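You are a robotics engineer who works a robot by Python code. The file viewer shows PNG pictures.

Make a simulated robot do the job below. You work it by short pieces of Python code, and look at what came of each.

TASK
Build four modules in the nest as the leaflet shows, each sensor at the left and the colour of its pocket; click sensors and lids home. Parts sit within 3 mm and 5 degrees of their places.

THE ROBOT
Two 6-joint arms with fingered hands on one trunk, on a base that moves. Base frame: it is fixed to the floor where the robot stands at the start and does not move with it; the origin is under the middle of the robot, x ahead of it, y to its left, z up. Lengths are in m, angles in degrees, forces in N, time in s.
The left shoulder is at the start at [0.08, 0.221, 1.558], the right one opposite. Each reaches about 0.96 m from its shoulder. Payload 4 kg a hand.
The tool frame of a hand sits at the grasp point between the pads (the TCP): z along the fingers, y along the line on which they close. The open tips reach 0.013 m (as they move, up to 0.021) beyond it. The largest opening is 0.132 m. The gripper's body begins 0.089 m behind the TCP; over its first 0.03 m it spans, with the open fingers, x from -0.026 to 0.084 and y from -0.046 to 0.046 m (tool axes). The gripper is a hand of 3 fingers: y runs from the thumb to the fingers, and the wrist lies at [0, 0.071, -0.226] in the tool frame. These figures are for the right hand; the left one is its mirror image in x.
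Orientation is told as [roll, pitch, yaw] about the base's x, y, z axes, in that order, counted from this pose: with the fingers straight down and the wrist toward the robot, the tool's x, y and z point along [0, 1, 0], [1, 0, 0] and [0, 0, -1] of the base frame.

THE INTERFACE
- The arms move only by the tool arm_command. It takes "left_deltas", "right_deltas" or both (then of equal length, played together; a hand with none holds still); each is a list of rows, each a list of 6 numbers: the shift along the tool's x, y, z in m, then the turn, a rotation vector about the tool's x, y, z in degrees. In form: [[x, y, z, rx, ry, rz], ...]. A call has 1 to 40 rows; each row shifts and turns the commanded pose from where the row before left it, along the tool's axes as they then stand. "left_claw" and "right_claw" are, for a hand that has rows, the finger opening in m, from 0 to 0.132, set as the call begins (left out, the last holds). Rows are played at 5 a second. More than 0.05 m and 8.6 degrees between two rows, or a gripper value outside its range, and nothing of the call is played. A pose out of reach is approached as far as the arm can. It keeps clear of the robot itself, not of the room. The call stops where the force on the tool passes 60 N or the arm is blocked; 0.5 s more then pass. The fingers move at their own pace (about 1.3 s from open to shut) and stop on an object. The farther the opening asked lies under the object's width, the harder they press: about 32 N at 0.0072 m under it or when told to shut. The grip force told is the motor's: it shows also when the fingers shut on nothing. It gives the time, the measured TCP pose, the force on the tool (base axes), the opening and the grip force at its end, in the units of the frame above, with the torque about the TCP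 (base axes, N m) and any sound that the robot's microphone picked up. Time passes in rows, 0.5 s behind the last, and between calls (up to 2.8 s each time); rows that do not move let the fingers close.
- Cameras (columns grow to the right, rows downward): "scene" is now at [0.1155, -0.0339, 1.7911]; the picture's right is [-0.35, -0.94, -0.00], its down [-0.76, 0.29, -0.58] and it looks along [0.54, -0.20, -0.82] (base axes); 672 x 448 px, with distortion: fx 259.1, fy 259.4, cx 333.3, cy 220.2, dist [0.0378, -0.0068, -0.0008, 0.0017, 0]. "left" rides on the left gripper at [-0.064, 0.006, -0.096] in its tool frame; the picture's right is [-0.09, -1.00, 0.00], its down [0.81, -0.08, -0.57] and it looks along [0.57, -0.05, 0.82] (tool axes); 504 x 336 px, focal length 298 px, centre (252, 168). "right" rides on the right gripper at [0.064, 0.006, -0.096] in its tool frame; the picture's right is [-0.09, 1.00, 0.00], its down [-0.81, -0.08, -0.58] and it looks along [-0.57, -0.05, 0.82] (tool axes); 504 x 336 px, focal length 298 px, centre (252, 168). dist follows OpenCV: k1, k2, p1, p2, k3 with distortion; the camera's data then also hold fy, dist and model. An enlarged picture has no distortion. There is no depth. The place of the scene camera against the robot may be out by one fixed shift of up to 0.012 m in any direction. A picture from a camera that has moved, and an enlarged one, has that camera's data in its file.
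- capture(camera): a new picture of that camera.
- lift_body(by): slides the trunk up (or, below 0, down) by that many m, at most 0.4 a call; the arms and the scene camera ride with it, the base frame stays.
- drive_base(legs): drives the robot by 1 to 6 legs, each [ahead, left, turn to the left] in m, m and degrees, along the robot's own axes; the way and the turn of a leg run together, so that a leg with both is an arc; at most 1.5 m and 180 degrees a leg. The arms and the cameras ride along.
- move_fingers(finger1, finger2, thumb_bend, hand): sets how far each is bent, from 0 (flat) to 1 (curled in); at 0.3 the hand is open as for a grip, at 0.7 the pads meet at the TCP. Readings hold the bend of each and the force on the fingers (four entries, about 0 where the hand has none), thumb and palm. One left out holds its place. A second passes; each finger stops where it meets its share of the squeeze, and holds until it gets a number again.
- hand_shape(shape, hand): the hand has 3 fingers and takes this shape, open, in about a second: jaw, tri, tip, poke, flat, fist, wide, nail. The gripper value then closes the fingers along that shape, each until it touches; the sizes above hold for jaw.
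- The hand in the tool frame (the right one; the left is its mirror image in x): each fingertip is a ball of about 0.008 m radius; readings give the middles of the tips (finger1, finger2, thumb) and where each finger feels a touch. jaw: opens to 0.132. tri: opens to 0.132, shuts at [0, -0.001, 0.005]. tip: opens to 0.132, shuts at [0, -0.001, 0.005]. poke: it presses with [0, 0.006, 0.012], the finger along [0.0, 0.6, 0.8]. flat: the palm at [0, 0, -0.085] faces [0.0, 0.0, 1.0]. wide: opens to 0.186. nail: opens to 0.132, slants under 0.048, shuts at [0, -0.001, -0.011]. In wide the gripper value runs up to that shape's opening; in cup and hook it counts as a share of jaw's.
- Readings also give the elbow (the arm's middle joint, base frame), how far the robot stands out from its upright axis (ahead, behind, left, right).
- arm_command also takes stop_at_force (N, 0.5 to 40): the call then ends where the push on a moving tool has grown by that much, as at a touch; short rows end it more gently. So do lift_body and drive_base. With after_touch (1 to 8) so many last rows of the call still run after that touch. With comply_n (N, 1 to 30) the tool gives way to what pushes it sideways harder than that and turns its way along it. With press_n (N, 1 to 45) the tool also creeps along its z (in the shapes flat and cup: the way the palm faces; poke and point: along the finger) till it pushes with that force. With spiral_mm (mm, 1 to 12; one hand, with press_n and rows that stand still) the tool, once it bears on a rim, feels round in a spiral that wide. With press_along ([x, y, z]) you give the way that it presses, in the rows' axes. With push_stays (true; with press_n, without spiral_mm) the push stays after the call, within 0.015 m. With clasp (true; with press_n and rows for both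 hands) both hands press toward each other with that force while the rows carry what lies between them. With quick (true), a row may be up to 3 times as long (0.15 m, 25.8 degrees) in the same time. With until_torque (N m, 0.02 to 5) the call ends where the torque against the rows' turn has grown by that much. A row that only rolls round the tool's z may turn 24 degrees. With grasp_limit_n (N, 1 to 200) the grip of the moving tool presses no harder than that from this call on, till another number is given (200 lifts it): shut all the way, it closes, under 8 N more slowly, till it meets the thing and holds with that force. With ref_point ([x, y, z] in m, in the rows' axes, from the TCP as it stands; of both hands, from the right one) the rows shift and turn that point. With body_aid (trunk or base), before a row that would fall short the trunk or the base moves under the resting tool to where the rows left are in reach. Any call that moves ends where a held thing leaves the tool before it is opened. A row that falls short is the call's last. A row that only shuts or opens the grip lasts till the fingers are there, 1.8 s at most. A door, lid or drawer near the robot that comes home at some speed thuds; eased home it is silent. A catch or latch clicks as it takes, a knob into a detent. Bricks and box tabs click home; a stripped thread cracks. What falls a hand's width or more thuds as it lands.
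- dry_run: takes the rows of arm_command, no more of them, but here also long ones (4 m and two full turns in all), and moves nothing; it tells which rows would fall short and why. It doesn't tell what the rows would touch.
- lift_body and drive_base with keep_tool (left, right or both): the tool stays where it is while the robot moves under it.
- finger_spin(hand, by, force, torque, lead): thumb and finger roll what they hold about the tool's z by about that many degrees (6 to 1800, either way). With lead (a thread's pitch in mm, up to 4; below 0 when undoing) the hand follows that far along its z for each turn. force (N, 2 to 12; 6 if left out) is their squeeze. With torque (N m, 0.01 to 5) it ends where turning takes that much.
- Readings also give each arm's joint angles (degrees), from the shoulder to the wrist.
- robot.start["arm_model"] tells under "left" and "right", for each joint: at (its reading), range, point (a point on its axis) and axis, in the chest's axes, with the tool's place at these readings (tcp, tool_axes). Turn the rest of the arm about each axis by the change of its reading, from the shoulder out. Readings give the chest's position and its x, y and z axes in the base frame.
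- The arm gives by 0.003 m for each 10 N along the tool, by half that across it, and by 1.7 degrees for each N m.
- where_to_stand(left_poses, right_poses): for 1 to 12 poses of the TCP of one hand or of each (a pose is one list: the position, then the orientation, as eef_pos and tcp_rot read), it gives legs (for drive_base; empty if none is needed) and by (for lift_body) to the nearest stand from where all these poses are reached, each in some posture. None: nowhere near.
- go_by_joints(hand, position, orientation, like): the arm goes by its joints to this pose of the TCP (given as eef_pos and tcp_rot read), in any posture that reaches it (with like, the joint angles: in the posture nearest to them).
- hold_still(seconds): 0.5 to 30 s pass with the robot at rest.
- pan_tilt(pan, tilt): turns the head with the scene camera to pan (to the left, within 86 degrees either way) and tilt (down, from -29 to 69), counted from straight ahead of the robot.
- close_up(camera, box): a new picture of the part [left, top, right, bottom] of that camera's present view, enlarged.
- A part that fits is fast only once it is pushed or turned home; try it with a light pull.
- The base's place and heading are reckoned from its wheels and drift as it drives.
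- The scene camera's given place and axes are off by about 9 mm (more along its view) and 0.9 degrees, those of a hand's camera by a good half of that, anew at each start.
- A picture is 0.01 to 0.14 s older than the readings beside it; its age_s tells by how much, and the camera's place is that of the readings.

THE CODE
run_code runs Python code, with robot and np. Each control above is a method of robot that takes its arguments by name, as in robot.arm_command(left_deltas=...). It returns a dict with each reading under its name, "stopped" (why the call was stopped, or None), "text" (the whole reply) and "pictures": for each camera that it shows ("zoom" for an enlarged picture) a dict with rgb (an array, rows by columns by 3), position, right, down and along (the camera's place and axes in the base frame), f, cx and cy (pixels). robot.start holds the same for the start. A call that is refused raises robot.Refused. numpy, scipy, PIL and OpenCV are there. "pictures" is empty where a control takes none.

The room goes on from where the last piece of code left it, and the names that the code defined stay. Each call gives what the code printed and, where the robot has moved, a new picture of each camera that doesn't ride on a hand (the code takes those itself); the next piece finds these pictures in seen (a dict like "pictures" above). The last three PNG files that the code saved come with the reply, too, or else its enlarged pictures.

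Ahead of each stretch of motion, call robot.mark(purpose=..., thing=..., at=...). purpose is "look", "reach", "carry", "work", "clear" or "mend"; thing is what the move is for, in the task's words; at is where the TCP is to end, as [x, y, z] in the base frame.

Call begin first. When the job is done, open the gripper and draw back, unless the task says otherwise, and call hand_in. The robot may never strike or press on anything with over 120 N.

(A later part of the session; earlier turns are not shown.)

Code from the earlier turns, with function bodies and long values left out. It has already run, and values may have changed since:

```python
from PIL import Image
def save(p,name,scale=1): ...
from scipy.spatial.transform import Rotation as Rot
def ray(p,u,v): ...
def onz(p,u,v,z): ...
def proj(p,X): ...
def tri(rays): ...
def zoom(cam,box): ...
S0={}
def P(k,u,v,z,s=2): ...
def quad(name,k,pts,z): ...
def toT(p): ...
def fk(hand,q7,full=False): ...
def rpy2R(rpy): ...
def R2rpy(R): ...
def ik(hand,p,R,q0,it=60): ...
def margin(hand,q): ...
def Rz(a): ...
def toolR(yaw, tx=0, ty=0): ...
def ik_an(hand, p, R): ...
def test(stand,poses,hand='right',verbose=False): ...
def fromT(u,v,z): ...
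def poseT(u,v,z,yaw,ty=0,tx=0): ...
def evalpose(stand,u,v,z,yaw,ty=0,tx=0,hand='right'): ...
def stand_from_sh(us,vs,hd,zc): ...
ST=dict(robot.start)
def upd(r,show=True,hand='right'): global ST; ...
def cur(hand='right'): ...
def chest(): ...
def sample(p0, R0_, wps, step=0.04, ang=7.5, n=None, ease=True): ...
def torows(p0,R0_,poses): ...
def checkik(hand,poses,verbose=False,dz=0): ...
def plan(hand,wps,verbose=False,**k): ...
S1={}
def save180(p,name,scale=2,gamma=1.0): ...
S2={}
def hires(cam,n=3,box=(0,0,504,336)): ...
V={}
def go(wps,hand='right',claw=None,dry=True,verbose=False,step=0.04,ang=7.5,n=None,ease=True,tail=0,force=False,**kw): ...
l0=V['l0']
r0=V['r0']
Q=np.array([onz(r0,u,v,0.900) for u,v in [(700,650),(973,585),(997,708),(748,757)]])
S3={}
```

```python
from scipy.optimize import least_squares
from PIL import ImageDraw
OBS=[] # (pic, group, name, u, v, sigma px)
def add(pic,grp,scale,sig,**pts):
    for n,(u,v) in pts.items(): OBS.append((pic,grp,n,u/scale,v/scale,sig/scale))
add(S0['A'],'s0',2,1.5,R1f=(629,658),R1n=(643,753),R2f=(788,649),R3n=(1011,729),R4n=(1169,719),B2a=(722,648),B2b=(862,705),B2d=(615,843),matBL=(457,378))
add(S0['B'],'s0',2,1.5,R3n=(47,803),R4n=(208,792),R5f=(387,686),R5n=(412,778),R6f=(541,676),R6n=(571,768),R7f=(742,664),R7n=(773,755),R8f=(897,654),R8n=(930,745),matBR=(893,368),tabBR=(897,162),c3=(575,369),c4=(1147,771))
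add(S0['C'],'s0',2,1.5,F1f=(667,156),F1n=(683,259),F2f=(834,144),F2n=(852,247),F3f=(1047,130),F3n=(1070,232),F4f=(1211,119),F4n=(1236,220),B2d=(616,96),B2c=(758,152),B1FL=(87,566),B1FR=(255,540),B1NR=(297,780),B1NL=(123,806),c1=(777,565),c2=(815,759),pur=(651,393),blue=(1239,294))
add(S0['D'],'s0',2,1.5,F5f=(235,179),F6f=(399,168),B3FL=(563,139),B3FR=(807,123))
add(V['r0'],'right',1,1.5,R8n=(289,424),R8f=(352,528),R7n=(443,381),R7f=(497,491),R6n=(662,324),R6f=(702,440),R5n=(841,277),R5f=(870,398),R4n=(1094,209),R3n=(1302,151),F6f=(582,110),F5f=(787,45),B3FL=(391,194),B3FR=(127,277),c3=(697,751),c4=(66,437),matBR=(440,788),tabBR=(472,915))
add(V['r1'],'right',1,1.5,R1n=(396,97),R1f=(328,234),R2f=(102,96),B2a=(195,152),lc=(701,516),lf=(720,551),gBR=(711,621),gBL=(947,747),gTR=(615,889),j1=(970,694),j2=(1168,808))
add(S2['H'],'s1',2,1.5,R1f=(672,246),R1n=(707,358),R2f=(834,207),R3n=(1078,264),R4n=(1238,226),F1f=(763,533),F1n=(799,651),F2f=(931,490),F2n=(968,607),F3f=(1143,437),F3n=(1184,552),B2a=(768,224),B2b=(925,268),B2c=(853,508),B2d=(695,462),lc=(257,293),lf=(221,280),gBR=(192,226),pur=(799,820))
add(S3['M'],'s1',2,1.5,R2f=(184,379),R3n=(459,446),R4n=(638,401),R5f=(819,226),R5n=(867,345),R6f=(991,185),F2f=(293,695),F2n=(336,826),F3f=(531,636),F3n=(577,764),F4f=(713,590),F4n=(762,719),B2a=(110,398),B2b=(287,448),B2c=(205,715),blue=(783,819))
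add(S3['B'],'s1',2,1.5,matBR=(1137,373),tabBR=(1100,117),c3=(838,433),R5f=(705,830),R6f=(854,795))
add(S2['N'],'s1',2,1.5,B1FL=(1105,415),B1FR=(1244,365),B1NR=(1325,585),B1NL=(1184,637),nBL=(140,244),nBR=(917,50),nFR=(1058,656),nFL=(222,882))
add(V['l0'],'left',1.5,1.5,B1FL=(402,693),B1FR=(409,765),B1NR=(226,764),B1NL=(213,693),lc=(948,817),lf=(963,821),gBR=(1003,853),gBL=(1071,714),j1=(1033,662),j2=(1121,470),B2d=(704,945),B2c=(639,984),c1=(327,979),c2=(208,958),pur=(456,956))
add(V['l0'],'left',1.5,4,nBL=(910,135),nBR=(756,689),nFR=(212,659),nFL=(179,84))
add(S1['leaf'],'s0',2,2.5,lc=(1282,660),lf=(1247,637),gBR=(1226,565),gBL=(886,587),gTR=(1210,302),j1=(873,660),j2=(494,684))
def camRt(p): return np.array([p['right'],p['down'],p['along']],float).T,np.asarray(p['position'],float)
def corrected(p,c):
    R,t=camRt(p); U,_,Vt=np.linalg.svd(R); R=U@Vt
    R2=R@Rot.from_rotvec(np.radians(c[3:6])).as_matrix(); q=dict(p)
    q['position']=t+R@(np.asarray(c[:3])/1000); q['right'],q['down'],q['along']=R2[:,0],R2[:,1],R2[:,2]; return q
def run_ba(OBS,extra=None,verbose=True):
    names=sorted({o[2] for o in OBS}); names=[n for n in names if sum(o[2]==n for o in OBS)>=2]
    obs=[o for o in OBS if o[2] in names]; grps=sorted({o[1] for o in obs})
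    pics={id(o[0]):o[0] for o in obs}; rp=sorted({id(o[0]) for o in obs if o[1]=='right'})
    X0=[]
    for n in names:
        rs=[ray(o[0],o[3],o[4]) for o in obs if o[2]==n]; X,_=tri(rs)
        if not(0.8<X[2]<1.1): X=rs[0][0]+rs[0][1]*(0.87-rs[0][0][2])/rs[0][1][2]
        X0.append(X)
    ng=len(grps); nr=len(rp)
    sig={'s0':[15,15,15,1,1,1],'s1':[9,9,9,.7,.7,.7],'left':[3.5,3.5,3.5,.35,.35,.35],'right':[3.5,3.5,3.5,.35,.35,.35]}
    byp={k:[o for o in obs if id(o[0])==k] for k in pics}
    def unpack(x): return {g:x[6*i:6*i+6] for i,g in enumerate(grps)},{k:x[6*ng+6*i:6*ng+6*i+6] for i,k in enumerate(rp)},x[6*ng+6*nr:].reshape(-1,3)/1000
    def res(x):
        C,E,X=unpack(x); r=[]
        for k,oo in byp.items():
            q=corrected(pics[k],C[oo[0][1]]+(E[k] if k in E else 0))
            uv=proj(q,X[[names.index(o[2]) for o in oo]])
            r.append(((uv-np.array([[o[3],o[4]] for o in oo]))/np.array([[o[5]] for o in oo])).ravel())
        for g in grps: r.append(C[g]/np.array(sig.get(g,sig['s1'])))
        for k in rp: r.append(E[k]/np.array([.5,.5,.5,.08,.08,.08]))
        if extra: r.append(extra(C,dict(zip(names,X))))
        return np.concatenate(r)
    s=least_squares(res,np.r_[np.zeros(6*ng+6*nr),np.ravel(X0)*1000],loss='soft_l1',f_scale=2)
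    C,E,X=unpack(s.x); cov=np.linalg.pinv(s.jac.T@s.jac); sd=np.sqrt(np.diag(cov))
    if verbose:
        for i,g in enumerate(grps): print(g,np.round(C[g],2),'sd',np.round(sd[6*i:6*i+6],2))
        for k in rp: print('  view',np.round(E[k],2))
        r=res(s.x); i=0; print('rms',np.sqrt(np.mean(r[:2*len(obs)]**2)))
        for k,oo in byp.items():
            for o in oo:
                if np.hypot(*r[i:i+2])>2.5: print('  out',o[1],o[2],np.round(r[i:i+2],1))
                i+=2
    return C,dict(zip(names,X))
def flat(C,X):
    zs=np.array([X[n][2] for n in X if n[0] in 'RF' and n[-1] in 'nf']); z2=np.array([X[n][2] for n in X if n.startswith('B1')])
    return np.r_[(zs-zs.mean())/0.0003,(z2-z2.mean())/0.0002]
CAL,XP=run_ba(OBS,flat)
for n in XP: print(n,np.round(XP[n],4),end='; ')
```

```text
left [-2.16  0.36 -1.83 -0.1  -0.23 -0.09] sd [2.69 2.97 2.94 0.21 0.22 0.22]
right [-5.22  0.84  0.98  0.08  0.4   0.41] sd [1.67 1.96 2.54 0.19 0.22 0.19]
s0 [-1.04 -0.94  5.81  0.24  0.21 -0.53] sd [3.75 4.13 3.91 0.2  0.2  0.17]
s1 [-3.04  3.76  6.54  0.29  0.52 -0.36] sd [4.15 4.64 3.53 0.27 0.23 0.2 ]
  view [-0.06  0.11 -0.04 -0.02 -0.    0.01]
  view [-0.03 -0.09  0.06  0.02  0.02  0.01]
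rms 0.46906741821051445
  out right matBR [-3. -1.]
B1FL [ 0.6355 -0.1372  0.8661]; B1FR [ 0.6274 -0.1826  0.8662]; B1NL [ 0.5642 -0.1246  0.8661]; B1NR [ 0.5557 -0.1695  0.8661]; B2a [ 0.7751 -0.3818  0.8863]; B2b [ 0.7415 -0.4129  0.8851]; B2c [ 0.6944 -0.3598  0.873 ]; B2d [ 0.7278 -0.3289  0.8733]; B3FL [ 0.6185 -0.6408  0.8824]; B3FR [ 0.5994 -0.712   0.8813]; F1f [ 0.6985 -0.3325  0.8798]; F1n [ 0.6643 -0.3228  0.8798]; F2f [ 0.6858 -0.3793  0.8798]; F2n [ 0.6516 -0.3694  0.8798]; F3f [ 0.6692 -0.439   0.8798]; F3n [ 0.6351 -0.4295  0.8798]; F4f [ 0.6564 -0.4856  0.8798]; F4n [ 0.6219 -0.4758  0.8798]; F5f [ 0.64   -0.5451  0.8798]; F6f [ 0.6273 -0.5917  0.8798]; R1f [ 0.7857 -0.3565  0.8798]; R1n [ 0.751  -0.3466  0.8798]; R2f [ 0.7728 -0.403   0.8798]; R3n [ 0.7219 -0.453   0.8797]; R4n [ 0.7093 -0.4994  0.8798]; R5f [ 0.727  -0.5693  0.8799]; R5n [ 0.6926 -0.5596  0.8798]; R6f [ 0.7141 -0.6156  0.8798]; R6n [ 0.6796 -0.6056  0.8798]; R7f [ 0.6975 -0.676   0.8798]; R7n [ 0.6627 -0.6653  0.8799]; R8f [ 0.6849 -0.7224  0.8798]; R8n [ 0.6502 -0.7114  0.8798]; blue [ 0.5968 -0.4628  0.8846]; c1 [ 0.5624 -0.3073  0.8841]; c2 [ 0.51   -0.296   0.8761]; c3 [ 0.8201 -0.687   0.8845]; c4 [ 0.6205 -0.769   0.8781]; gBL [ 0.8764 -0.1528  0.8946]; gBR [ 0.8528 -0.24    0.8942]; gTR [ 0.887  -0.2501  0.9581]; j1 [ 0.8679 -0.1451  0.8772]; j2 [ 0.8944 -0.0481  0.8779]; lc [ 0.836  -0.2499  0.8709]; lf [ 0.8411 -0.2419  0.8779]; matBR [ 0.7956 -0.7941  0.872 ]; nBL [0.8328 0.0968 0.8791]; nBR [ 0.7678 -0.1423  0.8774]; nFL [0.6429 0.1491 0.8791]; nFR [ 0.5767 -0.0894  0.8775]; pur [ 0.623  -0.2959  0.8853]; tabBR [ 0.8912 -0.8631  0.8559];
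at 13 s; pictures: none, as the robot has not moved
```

```python
from scipy.ndimage import map_coordinates, gaussian_filter
def cal(p,grp=None):
    grp=grp or p.get('cam'); return corrected(p,CAL[grp])
def smooth(p):
    if '_g' not in p:
        a=np.asarray(p['rgb']).astype(np.float32)
        p['_g']=np.stack([gaussian_filter(a[...,i],0.8) for i in range(3)],-1)
    return p['_g']
def T_of(x): # x,y,z (m), yaw, rx, ry (deg; tilt about the body axes)
    return np.asarray(x[:3],float),Rz(x[3])@Rot.from_euler('xy',x[4:6],degrees=True).as_matrix()
def box_edges(c,R,dims,r,cam,mode='sil',step=0.002,trim=0.0015):
    # rounded box with middle c: returns (key, point, tangent, outward) of its outline
    h=np.asarray(dims)/2; cl=R.T@(cam-c); out=[]
    for a in range(3):
        b,d=(a+1)%3,(a+2)%3
        for sb in (-1,1):
            for sd in (-1,1):
                vb=sb*cl[b]>h[b]; vd=sd*cl[d]>h[d]
                if vb!=vd or (mode=='all' and vb and vd): out.append((a,sb,sd))
    return out
def box_pts(c,R,dims,r,cam,edges,ts):
    h=np.asarray(dims)/2; cl=R.T@(cam-c); PP=[];TT=[];NN=[]
    for (a,sb,sd),t in zip(edges,ts):
        b,d=(a+1)%3,(a+2)%3
        p=np.zeros((len(t),3)); p[:,a]=t*(h[a]-r); p[:,b]=sb*(h[b]-r); p[:,d]=sd*(h[d]-r)
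        e=np.zeros(3); e[a]=1; o=np.zeros(3); o[b]=sb; o[d]=sd
        n=np.cross(e,p[0]-cl); n/=np.linalg.norm(n); n*=np.sign(n@o) or 1
        PP.append((p+r*n)@R.T+c); TT.append(np.tile(R@e,(len(t),1))); NN.append(np.tile(R@n,(len(t),1)))
    return np.vstack(PP),np.vstack(TT),np.vstack(NN)
def edge_search(p,Pw,Tw,Nw,rng,kind):
    uv=proj(p,Pw); t=proj(p,Pw+Tw*1e-4)-uv; t/=np.linalg.norm(t,axis=1)[:,None]+1e-12
    n=np.stack([t[:,1],-t[:,0]],1); n*=np.sign(((proj(p,Pw+Nw*1e-4)-uv)*n).sum(1)+1e-12)[:,None]
    g=smooth(p); H,W=g.shape[:2]; s=np.arange(-rng,rng+.01,0.5)
    prof=0
    for k in (-1.5,0,1.5):
        q=uv[:,None,:]+s[None,:,None]*n[:,None,:]+k*t[:,None,:]-0.5
        prof=prof+np.stack([map_coordinates(g[...,i],[q[...,1],q[...,0]],order=1,mode='nearest') for i in range(3)],-1)/3
    if callable(kind): f=kind(prof); d=f[:,:-2]-f[:,2:]   # inside high
    elif kind=='dark': f=np.log(prof.mean(-1)+12)*60; d=f[:,2:]-f[:,:-2]
    elif kind=='light': f=prof.mean(-1); d=f[:,:-2]-f[:,2:]
    else: d=np.linalg.norm(prof[:,2:]-prof[:,:-2],axis=-1)/1.7
    ss=s[1:-1]; dw=d*np.exp(-0.5*(ss/(rng*0.9))**2)
    i=np.clip(dw.argmax(1),1,len(ss)-2); k=np.arange(len(i))
    a,b,c=d[k,i-1],d[k,i],d[k,i+1]; den=a-2*b+c
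    off=ss[i]+0.5*np.clip(np.where(np.abs(den)>1e-6,0.5*(a-c)/np.where(den==0,1,den),0),-1,1)
    ok=(b>2.5)&(uv[:,0]>3)&(uv[:,0]<W-3)&(uv[:,1]>3)&(uv[:,1]<H-3)&(np.abs(off)<rng-1)
    m=uv+off[:,None]*n
    if p.get('mask') is not None:
        ok&=~p['mask'][np.clip(m[:,1].astype(int),0,H-1),np.clip(m[:,0].astype(int),0,W-1)]
    return m,n,ok
def fit(items,x0,free,prior=None,ranges=(3.,1.5,.8,.5),verbose=True):
    # items: (picture, maker, kind); maker(x,cam) gives a function x -> (P,T,N)
    x=np.array(x0,float); free=list(free); sc_=np.array([1e-3 if abs(0)==0 and u else 1 for u in fit.metric(len(x))])
    for rg in ranges:
        data=[]
        for p,mk,kind in items:
            fn=mk(x,np.asarray(p['position'])); Pw,Tw,Nw=fn(x)
            pxmm=p['f']/np.median((Pw-p['position'])@p['along'])/1000
            m,n,ok=edge_search(p,Pw,Tw,Nw,max(3,round(rg*pxmm*2)/2),kind); data.append((p,fn,m,n,ok,pxmm))
        def res(y):
            xx=x.copy(); xx[free]=y*sc_[free]
            r=[(((proj(p,fn(xx)[0])-m)*n).sum(1))[ok]/0.6 for p,fn,m,n,ok,_ in data]
            if prior: r.append(np.array([(xx[i]-mu)/sd*3 for i,(mu,sd) in prior.items()]))
            return np.concatenate(r)
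        s=least_squares(res,x[free]/sc_[free],loss='cauchy',f_scale=max(1,rg*2),diff_step=None,x_scale=1.0); x[free]=s.x*sc_[free]
    fit.last=[(p,fn(x)[0],m,ok) for p,fn,m,n,ok,_ in data]
    if verbose:
        for p,fn,m,n,ok,pxmm in data:
            e=(((proj(p,fn(x)[0])-m)*n).sum(1))[ok]; print(f'   n {ok.sum()}/{len(ok)} med|e| {np.median(np.abs(e)):.2f}px in1px {(np.abs(e)<1).mean():.2f} px/mm {pxmm:.1f}')
    return x
fit.metric=lambda n:[i<3 or i>=6 for i in range(n)]
def boxmk(dims=None,r=None,off=None,mode='sil',skip=None):
    # x = pose of the bottom middle; x[6:10] = L,W,H,r where dims is None
    def geo(x):
        D=np.array(x[6:9] if dims is None else dims); rr=x[9] if r is None else r
        t,R=T_of(x); o=np.array([0,0,D[2]/2])+(0 if off is None else np.asarray(off)); return t+R@o,R,D,rr
    def mk(x,cam):
        c,R,D,rr=geo(x); E=box_edges(c,R,D,rr,cam,mode)
        if skip: E=[e for e in E if not skip(e)]
        ts=[np.linspace(-.9,.9,int(np.clip(D[e[0]]/0.002,2 if D[e[0]]<.004 else 10,40))) for e in E]
        return lambda x: box_pts(*geo(x),cam,E,ts)
    return mk
def show(name='a.png',last=None,size=600,gamma=0.7,extra=None,margin_=25):
    last=last or fit.last; groups={}
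    for p,Pw,m,ok in last: groups.setdefault(id(p),[p,[]])[1].append((Pw,m,ok))
    tiles=[]
    for p,L in groups.values():
        uv=np.vstack([proj(p,a[0]) for a in L]); lo=uv.min(0)-margin_; hi=uv.max(0)+margin_; c=(lo+hi)/2; w=(hi-lo).max(); lo=c-w/2; s=size/w
        a=((np.asarray(p['rgb'])/255.)**gamma*255).astype(np.uint8)
        im=Image.fromarray(a).transform((size,size),Image.AFFINE,(1/s,0,lo[0],0,1/s,lo[1]),Image.BICUBIC); d=ImageDraw.Draw(im)
        for Pw,m,ok in L:
            for q,o in zip((proj(p,Pw)-lo)*s,ok): d.ellipse([q[0]-1.2,q[1]-1.2,q[0]+1.2,q[1]+1.2],fill=(255,40,40) if o else (255,255,0))
        tiles.append(im)
    nc=min(len(tiles),3); nr=-(-len(tiles)//nc); o=Image.new('RGB',(size*nc,size*nr))
    for i,t in enumerate(tiles): o.paste(t,(size*(i%nc),size*(i//nc)))
    o.save(name)
r1=cal(V['r1']); r0=cal(V['r0']); l1=cal(V['l1']); s2h=cal(S2['H'],'s1'); s0a=cal(S0['A'],'s0')
Q=np.array([onz(r1,u,v,0.899) for u,v in [(666,229),(934,201),(930,519),(714,538)]]); print(Q.mean(0))
x=np.r_[Q.mean(0)[:2],0.864,27,0,0,.081,.054,.035,.003]
x=fit([(p,boxmk(),'dark') for p in (r1,l1,s2h,s0a)],x,[0,1,2,3,6,7,8,9]); print(x)
xH1=x.copy(); show('a.png',size=450)
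im=Image.fromarray(V['r1']['rgb']); d=ImageDraw.Draw(im); p_,R_=V['r1']['tcp']
for f in ST['right_fingertips']:
    X=p_+R_@np.array(f); uv=proj(r1,X)[0]; rad=r1['f']*0.008/((X-r1['position'])@r1['along'])
    d.ellipse([uv[0]-rad,uv[1]-rad,uv[0]+rad,uv[1]+rad],outline=(255,0,0))
im.crop((200,250,1450,650)).save('b.png'); print(ST['right_fingertips'])
```

```text
[ 0.7735 -0.2439  0.899 ]
   n 138/170 med|e| 0.14px in1px 0.88 px/mm 4.4
   n 147/170 med|e| 0.32px in1px 0.72 px/mm 2.4
   n 160/170 med|e| 0.11px in1px 0.87 px/mm 1.8
   n 141/170 med|e| 0.29px in1px 0.86 px/mm 1.7
[ 0.7726 -0.2432  0.8637 27.316   0.      0.      0.0833  0.0534  0.0389  0.0072]
[[0.0119, 0.0571, 0.0051], [-0.0124, 0.0578, 0.0054], [0.0, -0.059, 0.0049]]
at 13 s; pictures: a.png, b.png
```

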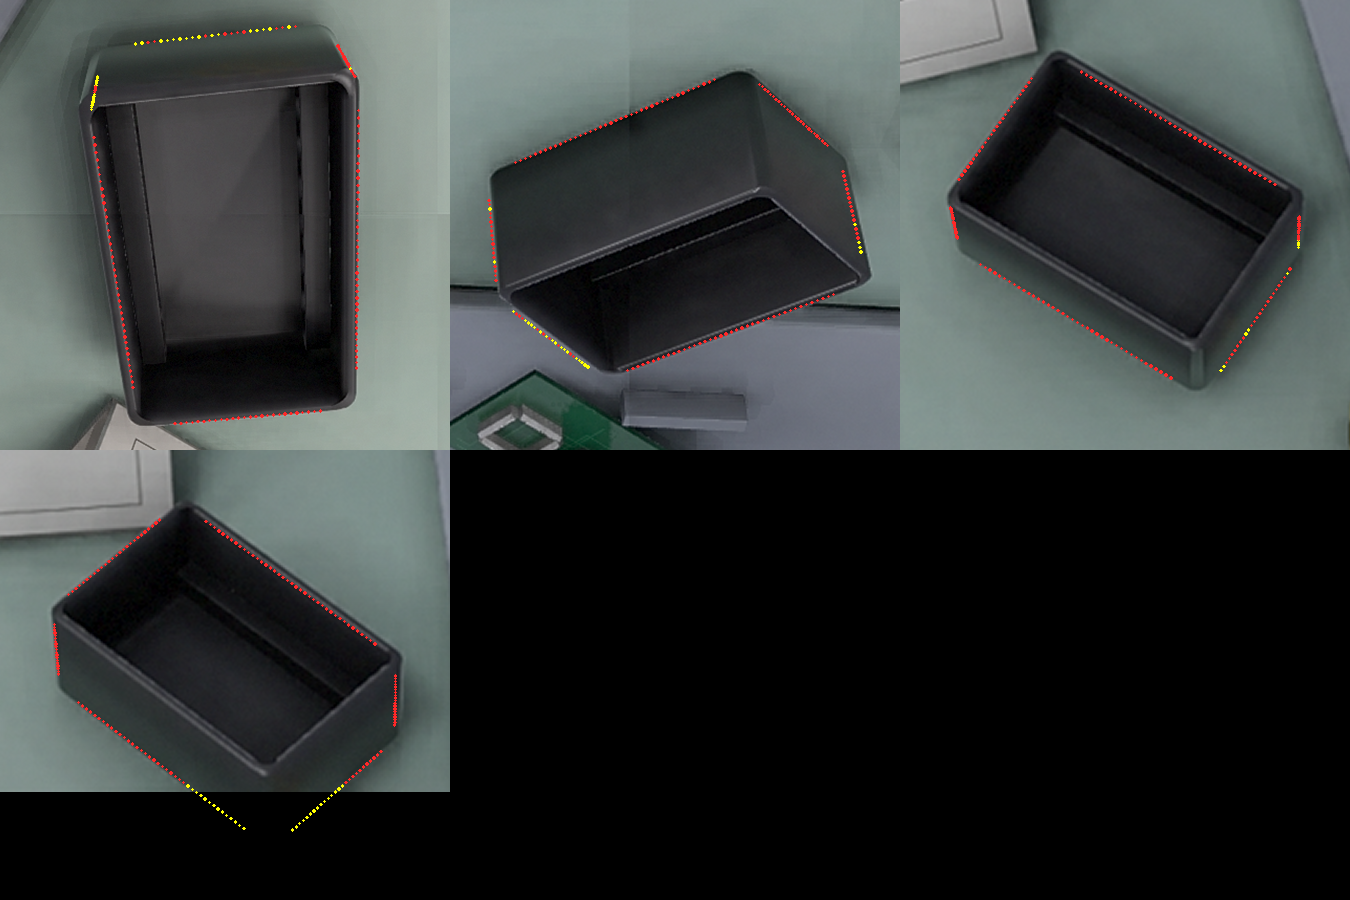

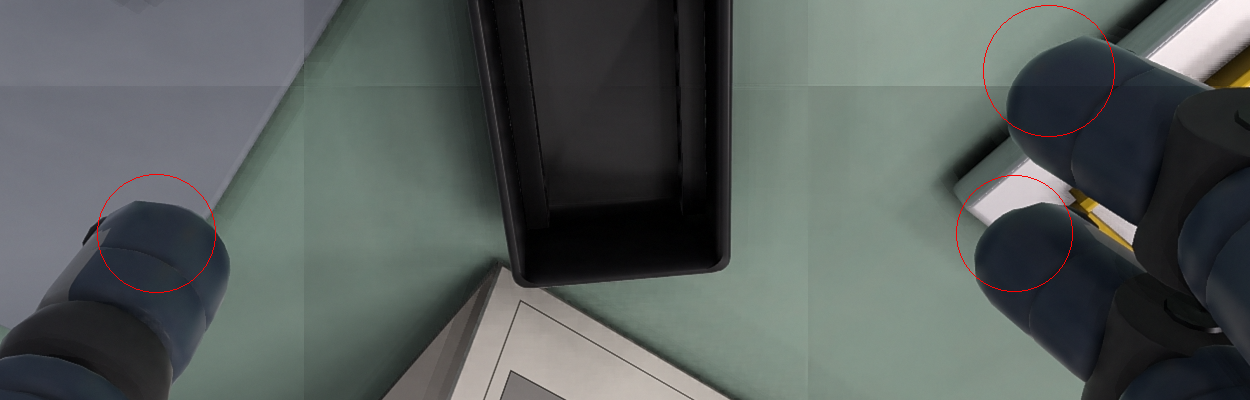

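```python
def dark(prof): return -prof.mean(-1)
TIPOBS=[(V['r1'],[0.0,-0.0588,0.0045],(429,515),+1),(V['r1'],[0.012,0.0575,0.0052],(1207,358),-1),(V['r1'],[-0.012,0.0575,0.0052],(1175,515),-1)]
def tipres(C):
    e=[]
    for pic,f,uv,sg in TIPOBS:
        q=corrected(pic,C['right']); p_,R_=pic['tcp']; X=p_+R_@np.array(f); c=proj(q,X)[0]; z=(X-q['position'])@q['along']
        xn=(c[0]-q['cx'])/q['f']; rad=q['f']*0.0075/z*np.sqrt(1+xn**2)
        e.append((c[0]+sg*rad-uv[0])/q['f']*z*1000)
    return np.array(e)
def extra1(C,X):
    e=tipres(C); return np.r_[flat(C,X),(e[0]+(e[1]+e[2])/2)/2/0.5]
print(tipres(CAL))
CAL,XP=run_ba(OBS,extra1); print(tipres(CAL))
for n in ('B1FL','R1n','matBR','nBR','nFL','c4','B3FL'): print(n,np.round(XP[n],4),end='; ')
r1=cal(V['r1']); r0=cal(V['r0']); l1=cal(V['l1']); s2h=cal(S2['H'],'s1'); s0a=cal(S0['A'],'s0')
x=np.r_[0.7735,-0.2439,0.864,27,0,0,.081,.054,.035,.003]
x=fit([(p,boxmk(),dark) for p in (r1,l1,s2h,s0a)],x,[0,1,2,3,6,7,8,9]); print(x)
xH1=x.copy(); show('a.png',size=450)
```

```text
[-1.5295 -3.0217 -3.0876]
left [-0.23  0.41 -1.94 -0.04 -0.26  0.05] sd [2.19 2.98 2.94 0.2  0.21 0.19]
right [-7.24  0.57  1.69  0.06  0.35  0.58] sd [0.72 1.95 2.52 0.19 0.21 0.14]
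s0 [-1.55 -0.52  4.83  0.27  0.3  -0.37] sd [3.72 4.11 3.84 0.19 0.19 0.12]
s1 [-2.55  3.46  5.83  0.32  0.55 -0.18] sd [4.13 4.64 3.49 0.27 0.23 0.14]
  view [ 0.06 -0.03 -0.12 -0.    0.01  0.02]
  view [0.02 0.05 0.15 0.   0.02 0.01]
rms 0.46901896182518893
  out right matBR [-3. -1.]
[ 0.2991 -0.6766 -0.6894]
B1FL [ 0.6364 -0.1381  0.8648]; R1n [ 0.7516 -0.3484  0.8786]; matBR [ 0.7948 -0.797   0.8707]; nBR [ 0.769  -0.1436  0.8763]; nFL [0.6446 0.1489 0.8782]; c4 [ 0.6194 -0.7713  0.8768]; B3FL [ 0.6177 -0.6427  0.8811];    n 122/170 med|e| 0.08px in1px 0.97 px/mm 4.3
   n 164/170 med|e| 0.33px in1px 0.88 px/mm 2.4
   n 134/170 med|e| 0.16px in1px 0.93 px/mm 1.8
   n 124/170 med|e| 0.41px in1px 0.88 px/mm 1.7
[ 0.7744 -0.2446  0.8623 27.1569  0.      0.      0.0824  0.0536  0.0389  0.0069]
at 13 s; pictures: a.png
```

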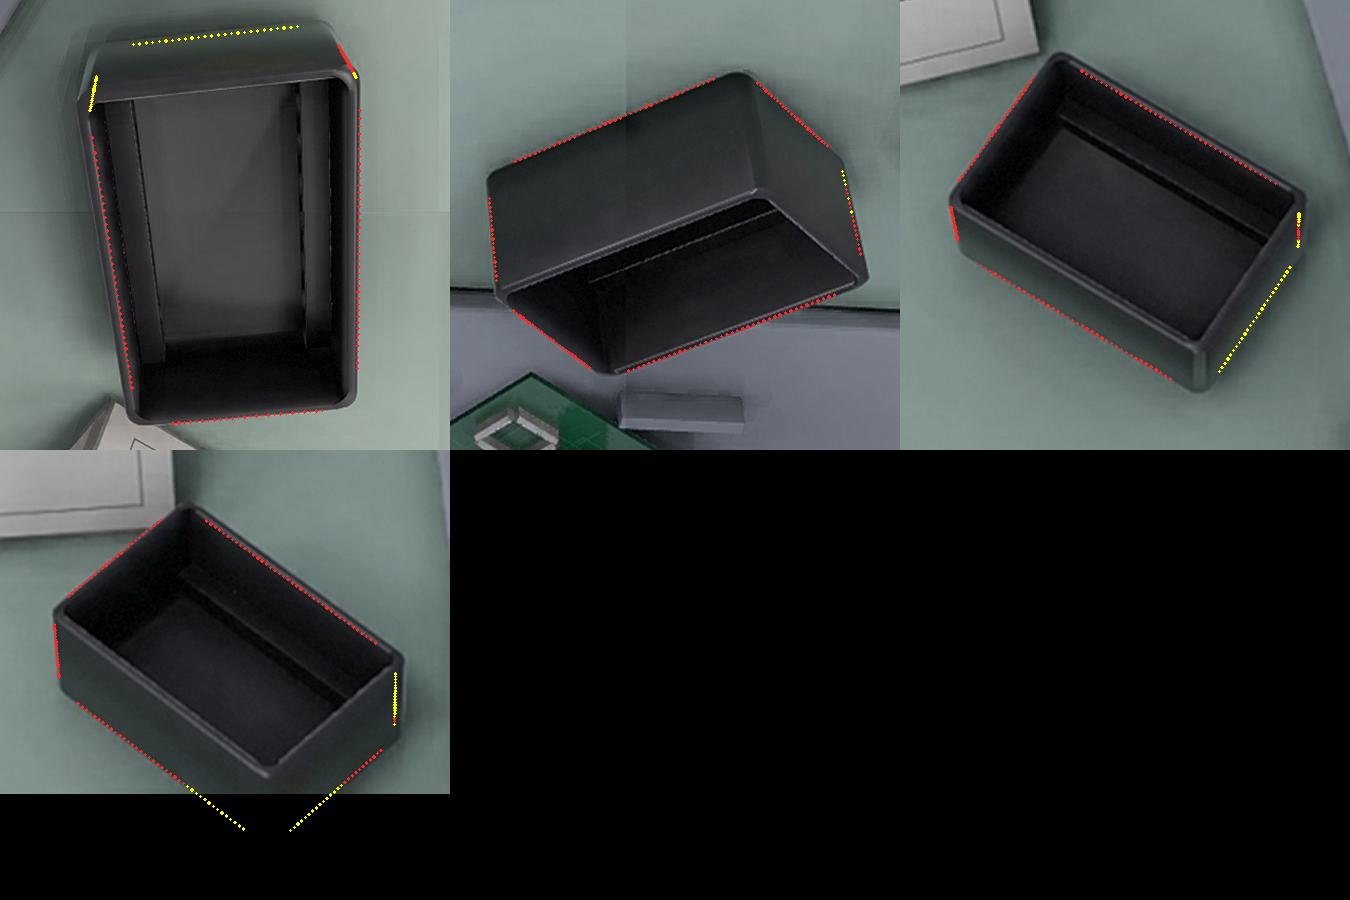

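```python
x=np.r_[0.775,-0.2455,0.8625,27,0,0,.085,.058,.037,.0025]
x=fit([(p,boxmk(),dark) for p in (r1,l1,s2h,s0a)],x,[0,1,2,3,6,7,8],ranges=(2,1.2,.8,.5)); print(x)
xH1=x.copy(); show('a.png',size=450,last=fit.last[:3])
```

```text
n 129/166 med|e| 0.22px in1px 0.95 px/mm 4.3
   n 76/166 med|e| 0.12px in1px 0.54 px/mm 2.4
   n 143/166 med|e| 0.13px in1px 1.00 px/mm 1.8
   n 121/166 med|e| 0.14px in1px 0.89 px/mm 1.7
[ 0.7737 -0.2462  0.8643 27.0315  0.      0.      0.0841  0.0552  0.0345  0.0025]
at 13 s; pictures: a.png
```

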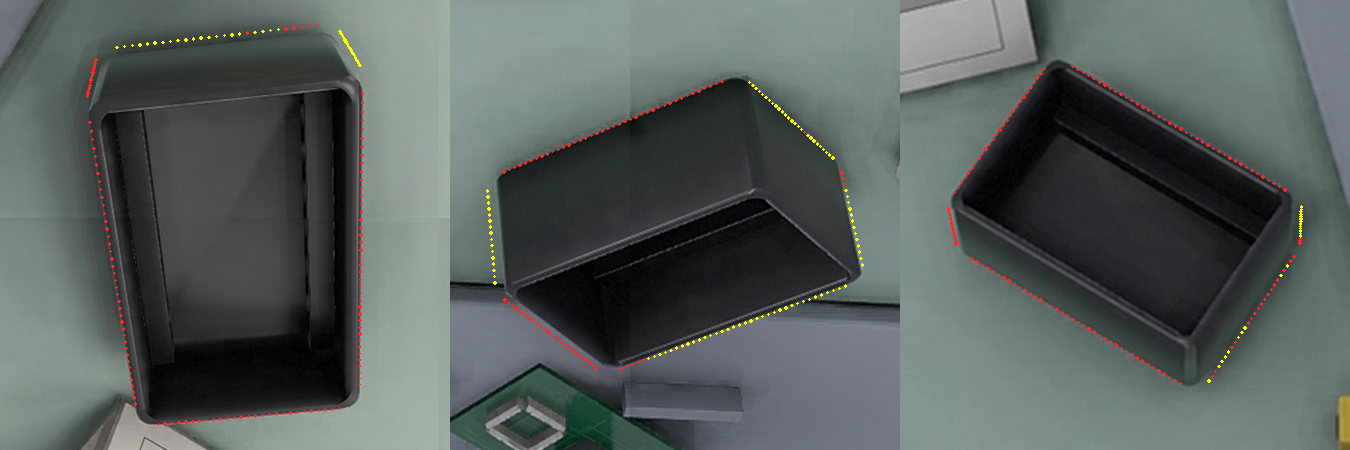

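```python
novert=lambda e:e[0]==2
x=fit([(p,boxmk(skip=novert),dark) for p in (r1,s2h,s0a)],xH1,[0,1,2,3,6,7,8],ranges=(2,1.2,.8,.5)); print(x); xH1=x.copy()
def grip(claw,hand='right',n=1,**kw):
    r=upd(robot.arm_command(**{hand+'_deltas':[[0.]*6]*n,hand+'_claw':float(claw)},**kw),hand=hand)
    print('  tips',r[hand+'_fingertips'],'ff',r[hand+'_finger forces']); return r
R=toolR(x[3]+90); c=np.r_[x[:2],0.890]+R[:,1]*0.0008
go([(c+[0,0,0.04],R),(c,R)],claw=0.085,step=0.03)
V['r2']=hires('right',2); save(V['r2'],'a.png')
```

```text
n 107/134 med|e| 0.13px in1px 1.00 px/mm 4.3
   n 132/134 med|e| 0.08px in1px 0.99 px/mm 1.8
   n 102/134 med|e| 0.19px in1px 0.89 px/mm 1.7
[ 0.7735 -0.2463  0.8643 27.064   0.      0.      0.0844  0.0551  0.0346  0.0025]
right rows 6 ik (np.float64(25.3), 5, 0) [-12. -10.   0.  95. -40. -80. -95.]
t 14.3 stopped None | pos [0.7738, -0.2461, 0.889] rot [0.0, 0.1, 116.9] F [0.2, 0.2, 1.2] open 0.0852 grip 0.1 q [-12.7, -10.2, 0.0, 95.3, -40.1, -79.8, -94.4]
  extra {"right joints allow a turn about the tool's z of": [60.0, -60.0]}
  err mm [ 0.7 -0.6 -1. ] deg [-0.09 -0.05 -0.16]
at 14 s; pictures: scene, a.png
```

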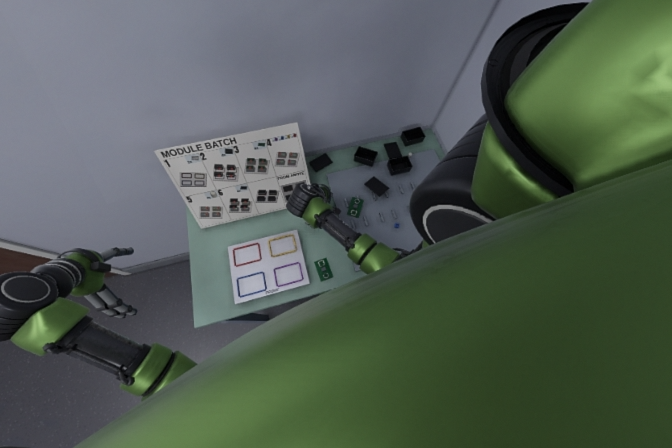

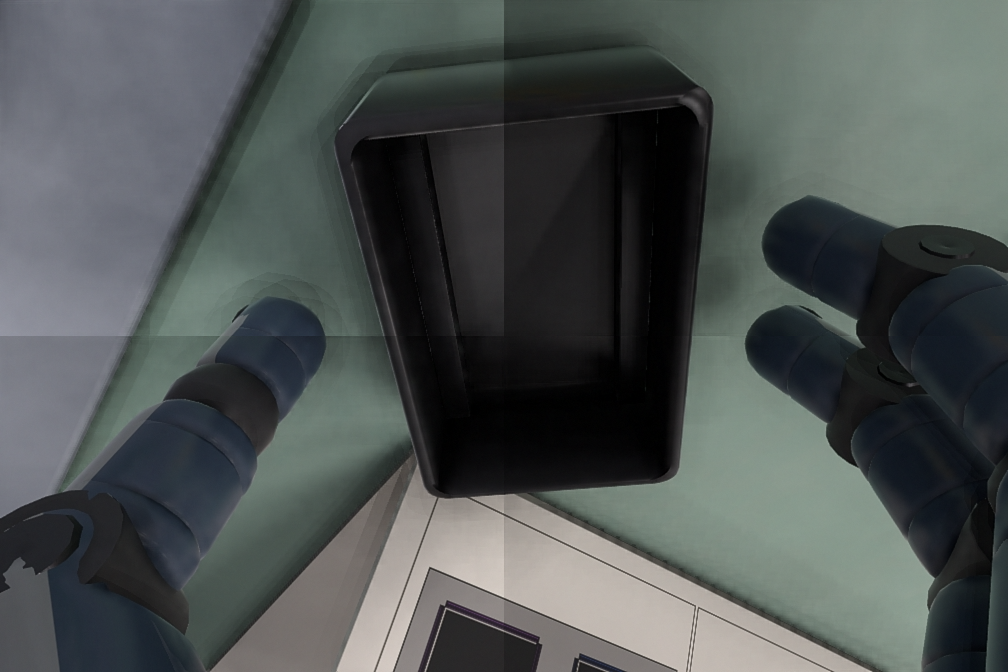

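```python
r2=cal(V['r2'])
x=fit([(p,boxmk(skip=novert),dark) for p in (r1,r2)],xH1,[0,1,2,3,6,7,8],ranges=(2,1.2,.8,.5)); print(x)
grip(0.04,grasp_limit_n=15)
V['r3']=hires('right',2); save(V['r3'],'a.png')
print(ST['text'])
```

```text
n 90/136 med|e| 0.90px in1px 0.54 px/mm 4.1
   n 123/136 med|e| 0.19px in1px 1.00 px/mm 4.9
[ 0.7759 -0.2454  0.8505 27.0778  0.      0.      0.085   0.0577  0.0447  0.0025]
t 15.5 stopped None | pos [0.7738, -0.2462, 0.889] rot [0.0, 0.1, 116.9] F [0.0, 0.0, -0.1] open 0.0513 grip 15.1 q [-12.7, -10.2, 0.0, 95.3, -40.1, -79.8, -94.4]
  extra {'left_mean force': [-0.08, 0.37, -0.03], 'right_mean force': [-0.21, -0.2, -0.04], 'right_touch': [[0.0122, 0.0277, 0.0045], [-0.0122, 0.0281, 0.005], [0.0002, -0.0266, 0.0026]], "right joints allow a turn about the tool's z of": [60.0, -60.0]}
  tips [[0.0114, 0.0327, 0.0054], [-0.0121, 0.0326, 0.0055], [-0.0003, -0.0323, 0.0029]] ff [7.1, 7.0, 0.0, 0.0, 13.9, 0.0]
time_s: 15.5
left_eef_pos: [0.7635, 0.2775, 1.1188]
left_tcp_rot: [0.1, -0.1, 164.0]
left_force: [0.1, 0.8, 0.1]
left_mean force: [-0.08, 0.37, -0.03]
left_moment: [-0.01, 0.0, -0.01]
left_opening: 0.1319
left_finger_force: 0.0
left_shape: jaw
left_bend: [0.3, 0.3, 0.3]
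left_finger forces: [0.0, 0.1, 0.1, 0.1, 0.0, 0.0]
left_fingertips: [[-0.0117, 0.0735, 0.0049], [0.0122, 0.0742, 0.0049], [-0.0002, -0.0753, 0.0032]]
left_joint angles: [20.5, -4.7, 0.0, 129.4, 24.9, -92.2, 147.6]
left_elbow: [0.416, 0.1707, 1.1838]
right_eef_pos: [0.7738, -0.2462, 0.889]
right_tcp_rot: [0.0, 0.1, 116.9]
right_force: [0.0, 0.0, -0.1]
right_mean force: [-0.21, -0.2, -0.04]
right_moment: [0.01, 0.0, 0.03]
right_opening: 0.0513
right_finger_force: 15.1
right_shape: jaw
right_bend: [0.55, 0.55, 0.54]
right_finger forces: [7.1, 7.0, 0.0, 0.0, 13.9, 0.0]
right_fingertips: [[0.0114, 0.0327, 0.0054], [-0.0121, 0.0326, 0.0055], [-0.0003, -0.0323, 0.0029]]
right_touch: [[0.0122, 0.0277, 0.0045], [-0.0122, 0.0281, 0.005], [0.0002, -0.0266, 0.0026]]
right_joint angles: [-12.7, -10.2, 0.0, 95.3, -40.1, -79.8, -94.4]
right_elbow: [0.4153, -0.2826, 1.1825]
right joints allow a turn about the tool's z of: [60.0, -60.0]
trunk travel left (down, up): [-0.811, 0.029]
robot x, y, heading: [0.3495, -0.0581, 4.7]
stands out: [0.522, 0.29, 0.394, 0.306]
chest position: [0.3505, -0.0592, 1.5582]
chest axes: [[0.9972, 0.0747, -0.0014], [-0.0747, 0.9972, -0.0002], [0.0014, 0.0003, 1.0]]
head pan, tilt: [-35.1, 68.7]
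at 16 s; pictures: scene, a.png
```

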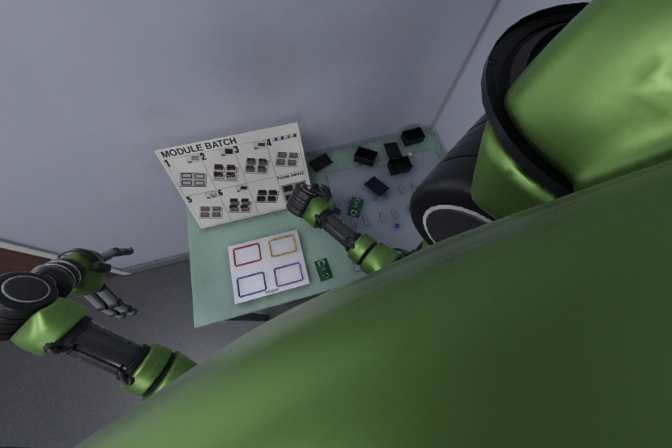

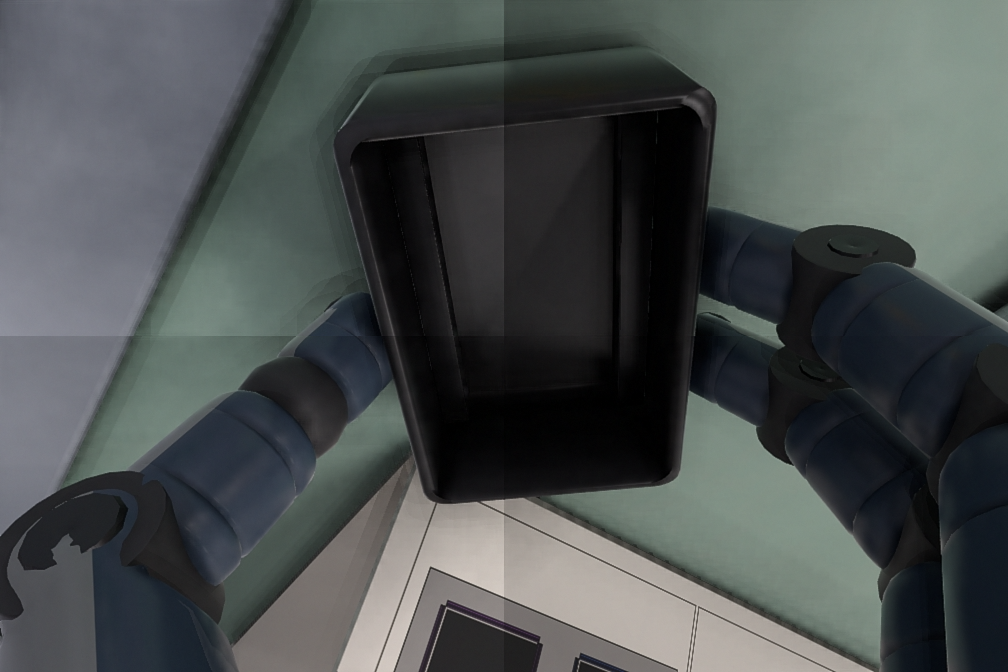

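```python
r3=cal(V['r3'])
def rimmk(L=None,W=None,r=0.001,sides=((0,1),(0,-1),(1,1),(1,-1)),H=0.035):
    # outer top edges only; x[2] = bottom z
    def geo(x):
        D=np.array([x[6] if L is None else L,x[7] if W is None else W,H]); t,R=T_of(x); return t+R@np.array([0,0,H/2]),R,D,r
    def mk(x,cam):
        c,R,D,rr=geo(x); E=[e for e in box_edges(c,R,D,rr,cam) if (e[0]==0 and e[2]==1) or (e[0]==1 and e[1]==1)]
        ts=[np.linspace(-.85,.85,30) for e in E]
        return lambda x: box_pts(*geo(x),cam,E,ts)
    return mk
L_=[]
for nm,p in (('r1',r1),('r2',r2),('r3',r3)):
    x=np.r_[0.7735,-0.2463,0.8643,27,0,0,.083,.055,.035,.0025]
    x=fit([(p,boxmk(skip=novert),dark)],x,[0,1,2,3,4,6],ranges=(2.5,1.5,.8,.5)); print(nm,x); L_+=fit.last
show('a.png',last=L_,size=500)
```

```text
n 112/134 med|e| 0.05px in1px 0.99 px/mm 4.2
r1 [ 0.7764 -0.2431  0.8572 27.1588  0.3777  0.      0.0868  0.055   0.035   0.0025]
   n 121/134 med|e| 0.12px in1px 0.99 px/mm 5.4
r2 [ 0.7724 -0.2471  0.8645 27.0904  0.0961  0.      0.0822  0.055   0.035   0.0025]
   n 113/134 med|e| 0.17px in1px 0.98 px/mm 5.5
r3 [ 0.7726 -0.2477  0.8657 26.9258 -1.0734  0.      0.0823  0.055   0.035   0.0025]
at 16 s; pictures: a.png
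```

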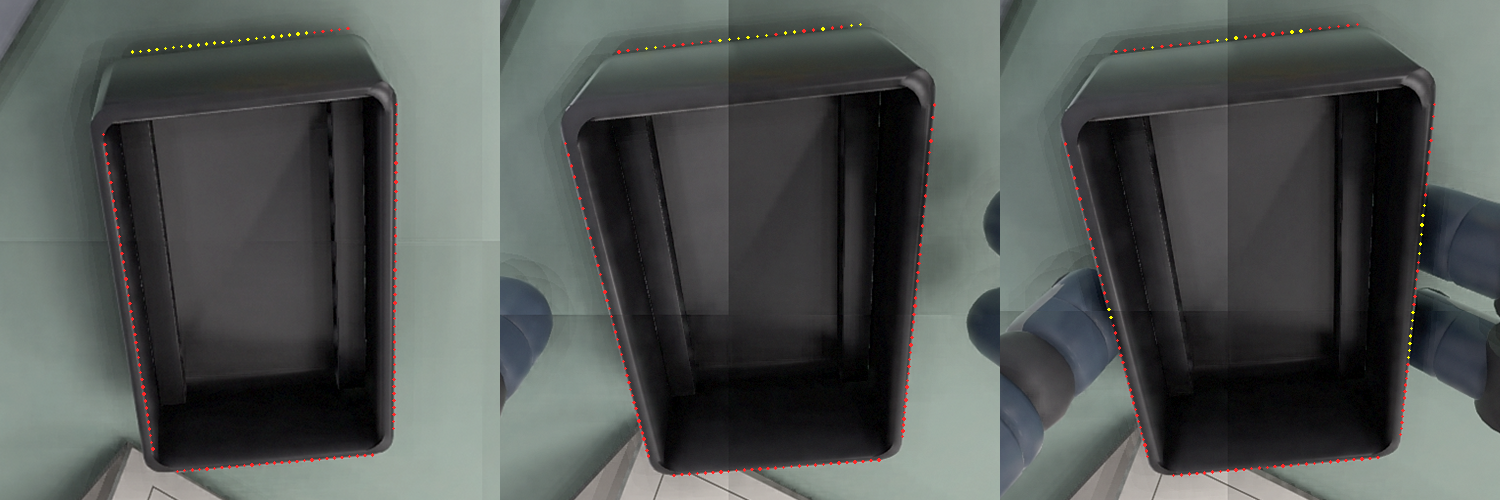

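```python
def frame_walls(Li,Wi,t,h,hr,flat=0.0):
    # walls round a pocket, long side along x: list of (axis, half length, section points (lateral,z))
    W=[]
    for a,hl,d in ((0,Li/2,Wi/2),(1,Wi/2,Li/2)):
        for s in (-1,1):
            sec=np.array([[d,0],[d,h],[d+t/2-flat/2,hr],[d+t/2+flat/2,hr],[d+t,h],[d+t,0]]); sec[:,0]*=s
            W.append((a,hl,sec))
    return W
def wallsmk(geo,npt=12,which=None):
    # geo(x) -> list of (origin,R,walls)
    def mk(x,cam):
        sel=[]
        for gi,(o,R,Ws) in enumerate(geo(x)):
            cl=R.T@(cam-o)
            for wi,(a,hl,sec) in enumerate(Ws):
                if which and not which(gi,wi): continue
                ang=np.arctan2(sec[:,0]-cl[1-a],cl[2]-sec[:,1])
                sel+= [(gi,wi,int(ang.argmin()),-1),(gi,wi,int(ang.argmax()),1)]
        def fn(x):
            G=geo(x); PP=[];TT=[];NN=[]; t=np.linspace(-.8,.8,npt)
            for gi,wi,k,sg in sel:
                o,R,Ws=G[gi]; a,hl,sec=Ws[wi]; p=np.zeros((npt,3)); p[:,a]=t*hl; p[:,1-a]=sec[k,0]; p[:,2]=sec[k,1]
                PP.append(p@R.T+o); TT.append(np.tile(R[:,a],(npt,1))); NN.append(np.tile(R[:,1-a]*sg,(npt,1)))
            return np.vstack(PP),np.vstack(TT),np.vstack(NN)
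        return fn
    return mk
PK={'blue':(1,1),'red':(1,-1),'pur':(-1,1),'yel':(-1,-1)}  # nest x points left, y toward the robot
def pocket(x,n):
    t,R=T_of(x); a,b=PK[n]; return t+R@np.array([a*x[6]/2,b*x[7]/2,0])
def nestgeo(x): return [(pocket(x,n),T_of(x)[1],frame_walls(*x[8:13])) for n in PK]
def sat(prof): return -(prof.min(-1))
s2n=cal(S2['N'],'s1'); l0=cal(V['l0']); s1n=cal(S1['N'],'s0')
cen={'red':np.mean([onz(s2n,u/2,v/2,.880) for u,v in [(207,279),(475,208),(505,385),(230,455)]],0),'yel':np.mean([onz(s2n,u/2,v/2,.880) for u,v in [(603,179),(862,111),(901,281),(636,350)]],0),
     'blue':np.mean([onz(s2n,u/2,v/2,.880) for u,v in [(250,607),(530,531),(564,720),(277,797)]],0),'pur':np.mean([onz(s2n,u/2,v/2,.880) for u,v in [(664,497),(934,424),(975,608),(699,684)]],0)}
print(cen); c=np.mean(list(cen.values()),0); d=cen['red']-cen['yel']
xN=np.r_[c[:2],0.877,np.degrees(np.arctan2(d[1],d[0])),0,0,np.linalg.norm(d),np.linalg.norm(cen['red']-cen['blue']),.084,.057,.004,.005,.007]; print(xN)
xN=fit([(p,wallsmk(nestgeo),sat) for p in (s2n,l0,s1n)],xN,[0,1,2,3,6,7,8,9,10,11,12],ranges=(2,1.5,1,.6)); print(xN); show('a.png',last=fit.last[:2],size=750)
for n in PK: print(n,pocket(xN,n))
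```

```text
{'red': array([0.7745, 0.0492, 0.88  ]), 'yel': array([ 0.7413, -0.0707,  0.88  ]), 'blue': array([0.6742, 0.0772, 0.88  ]), 'pur': array([ 0.6408, -0.0428,  0.88  ])}
[ 0.7077  0.0032  0.877  74.5123  0.      0.      0.1244  0.1042  0.084   0.057   0.004   0.005   0.007 ]
   n 384/384 med|e| 0.20px in1px 1.00 px/mm 1.6
   n 383/384 med|e| 0.48px in1px 0.87 px/mm 2.1
   n 384/384 med|e| 0.47px in1px 0.84 px/mm 1.8
[ 0.7066  0.0032  0.8783 74.3945  0.      0.      0.1241  0.1041  0.0835  0.0565  0.0038  0.0069  0.0045]
blue [0.6732 0.077  0.8783]
red [0.7735 0.049  0.8783]
pur [ 0.6398 -0.0426  0.8783]
yel [ 0.7401 -0.0706  0.8783]
at 16 s; pictures: a.png
```

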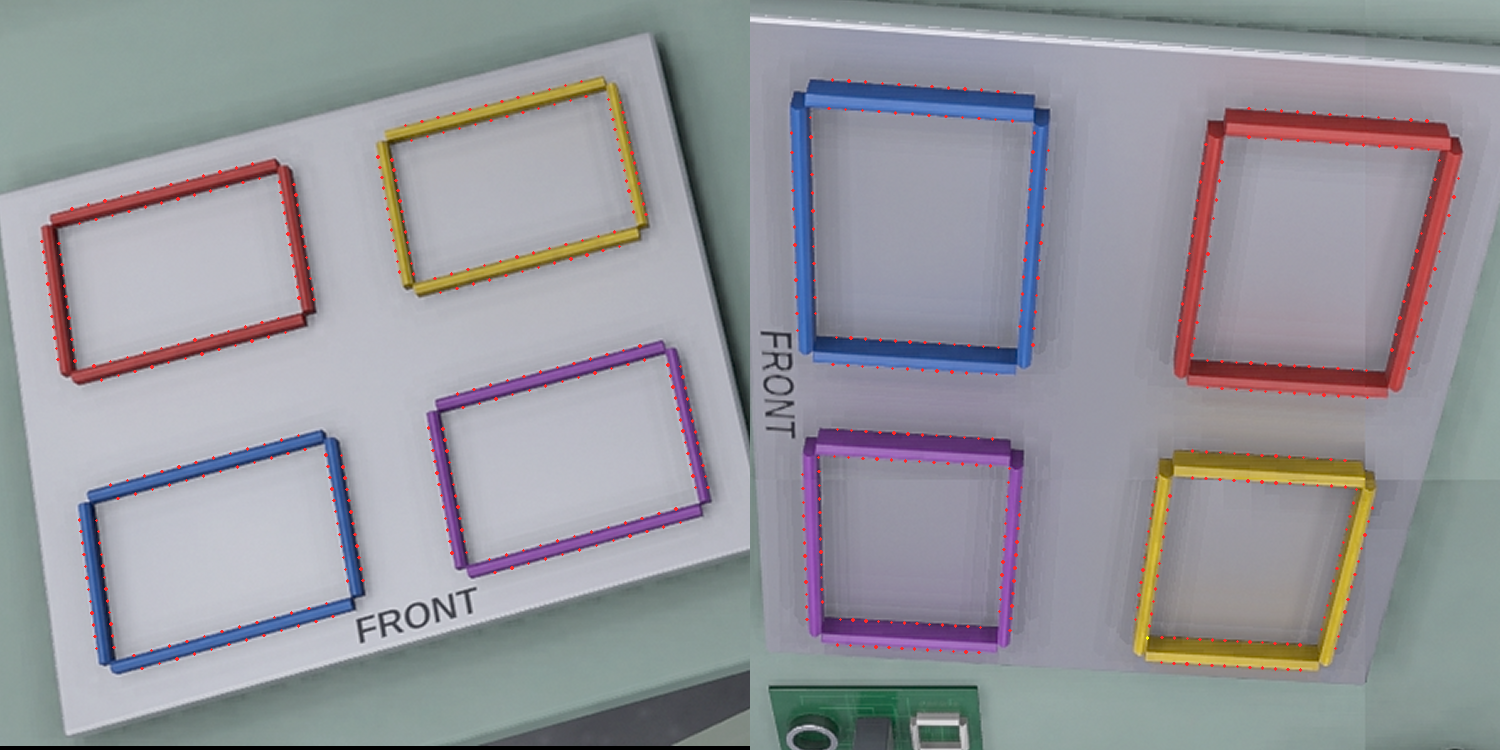

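```python
pk=pocket(xN,'yel'); p0,R_=cur()
robot.mark(purpose='carry',thing='housing 1 to the yellow pocket',at=[float(pk[0]),float(pk[1]),0.903])
go([(p0+[-0.003,0,0.035],R_),(np.r_[(p0[:2]+pk[:2])/2-[0.01,0],0.945],toolR(142)),(np.r_[pk[:2],0.933],toolR(xN[3]+90))])
V['r4']=hires('right',3); save(V['r4'],'a.png')
V['l4']=hires('left',2,(200,170,380,290)); save(V['l4'],'b.png')
```

```text
right rows 10 ik (np.float64(31.3), 5, 1) [ -40.  -10.    0.  102.  -35.  -73. -116.]
t 18.1 stopped None | pos [0.7398, -0.0692, 0.9354] rot [0.1, 0.0, 164.3] F [-0.3, 1.0, -0.3] open 0.05 grip 15.0 q [-40.3, -9.8, 0.0, 102.5, -35.7, -73.7, -115.4]
  extra {'right_touch': [[0.0122, 0.0271, 0.0044], [-0.0121, 0.027, 0.0045], [-0.0001, -0.028, 0.0039]], "right joints allow a turn about the tool's z of": [70.0, -40.0]}
  err mm [-0.3  1.4  2.4] deg [-0.1   0.03 -0.09]
at 18 s; pictures: scene, a.png, b.png
```

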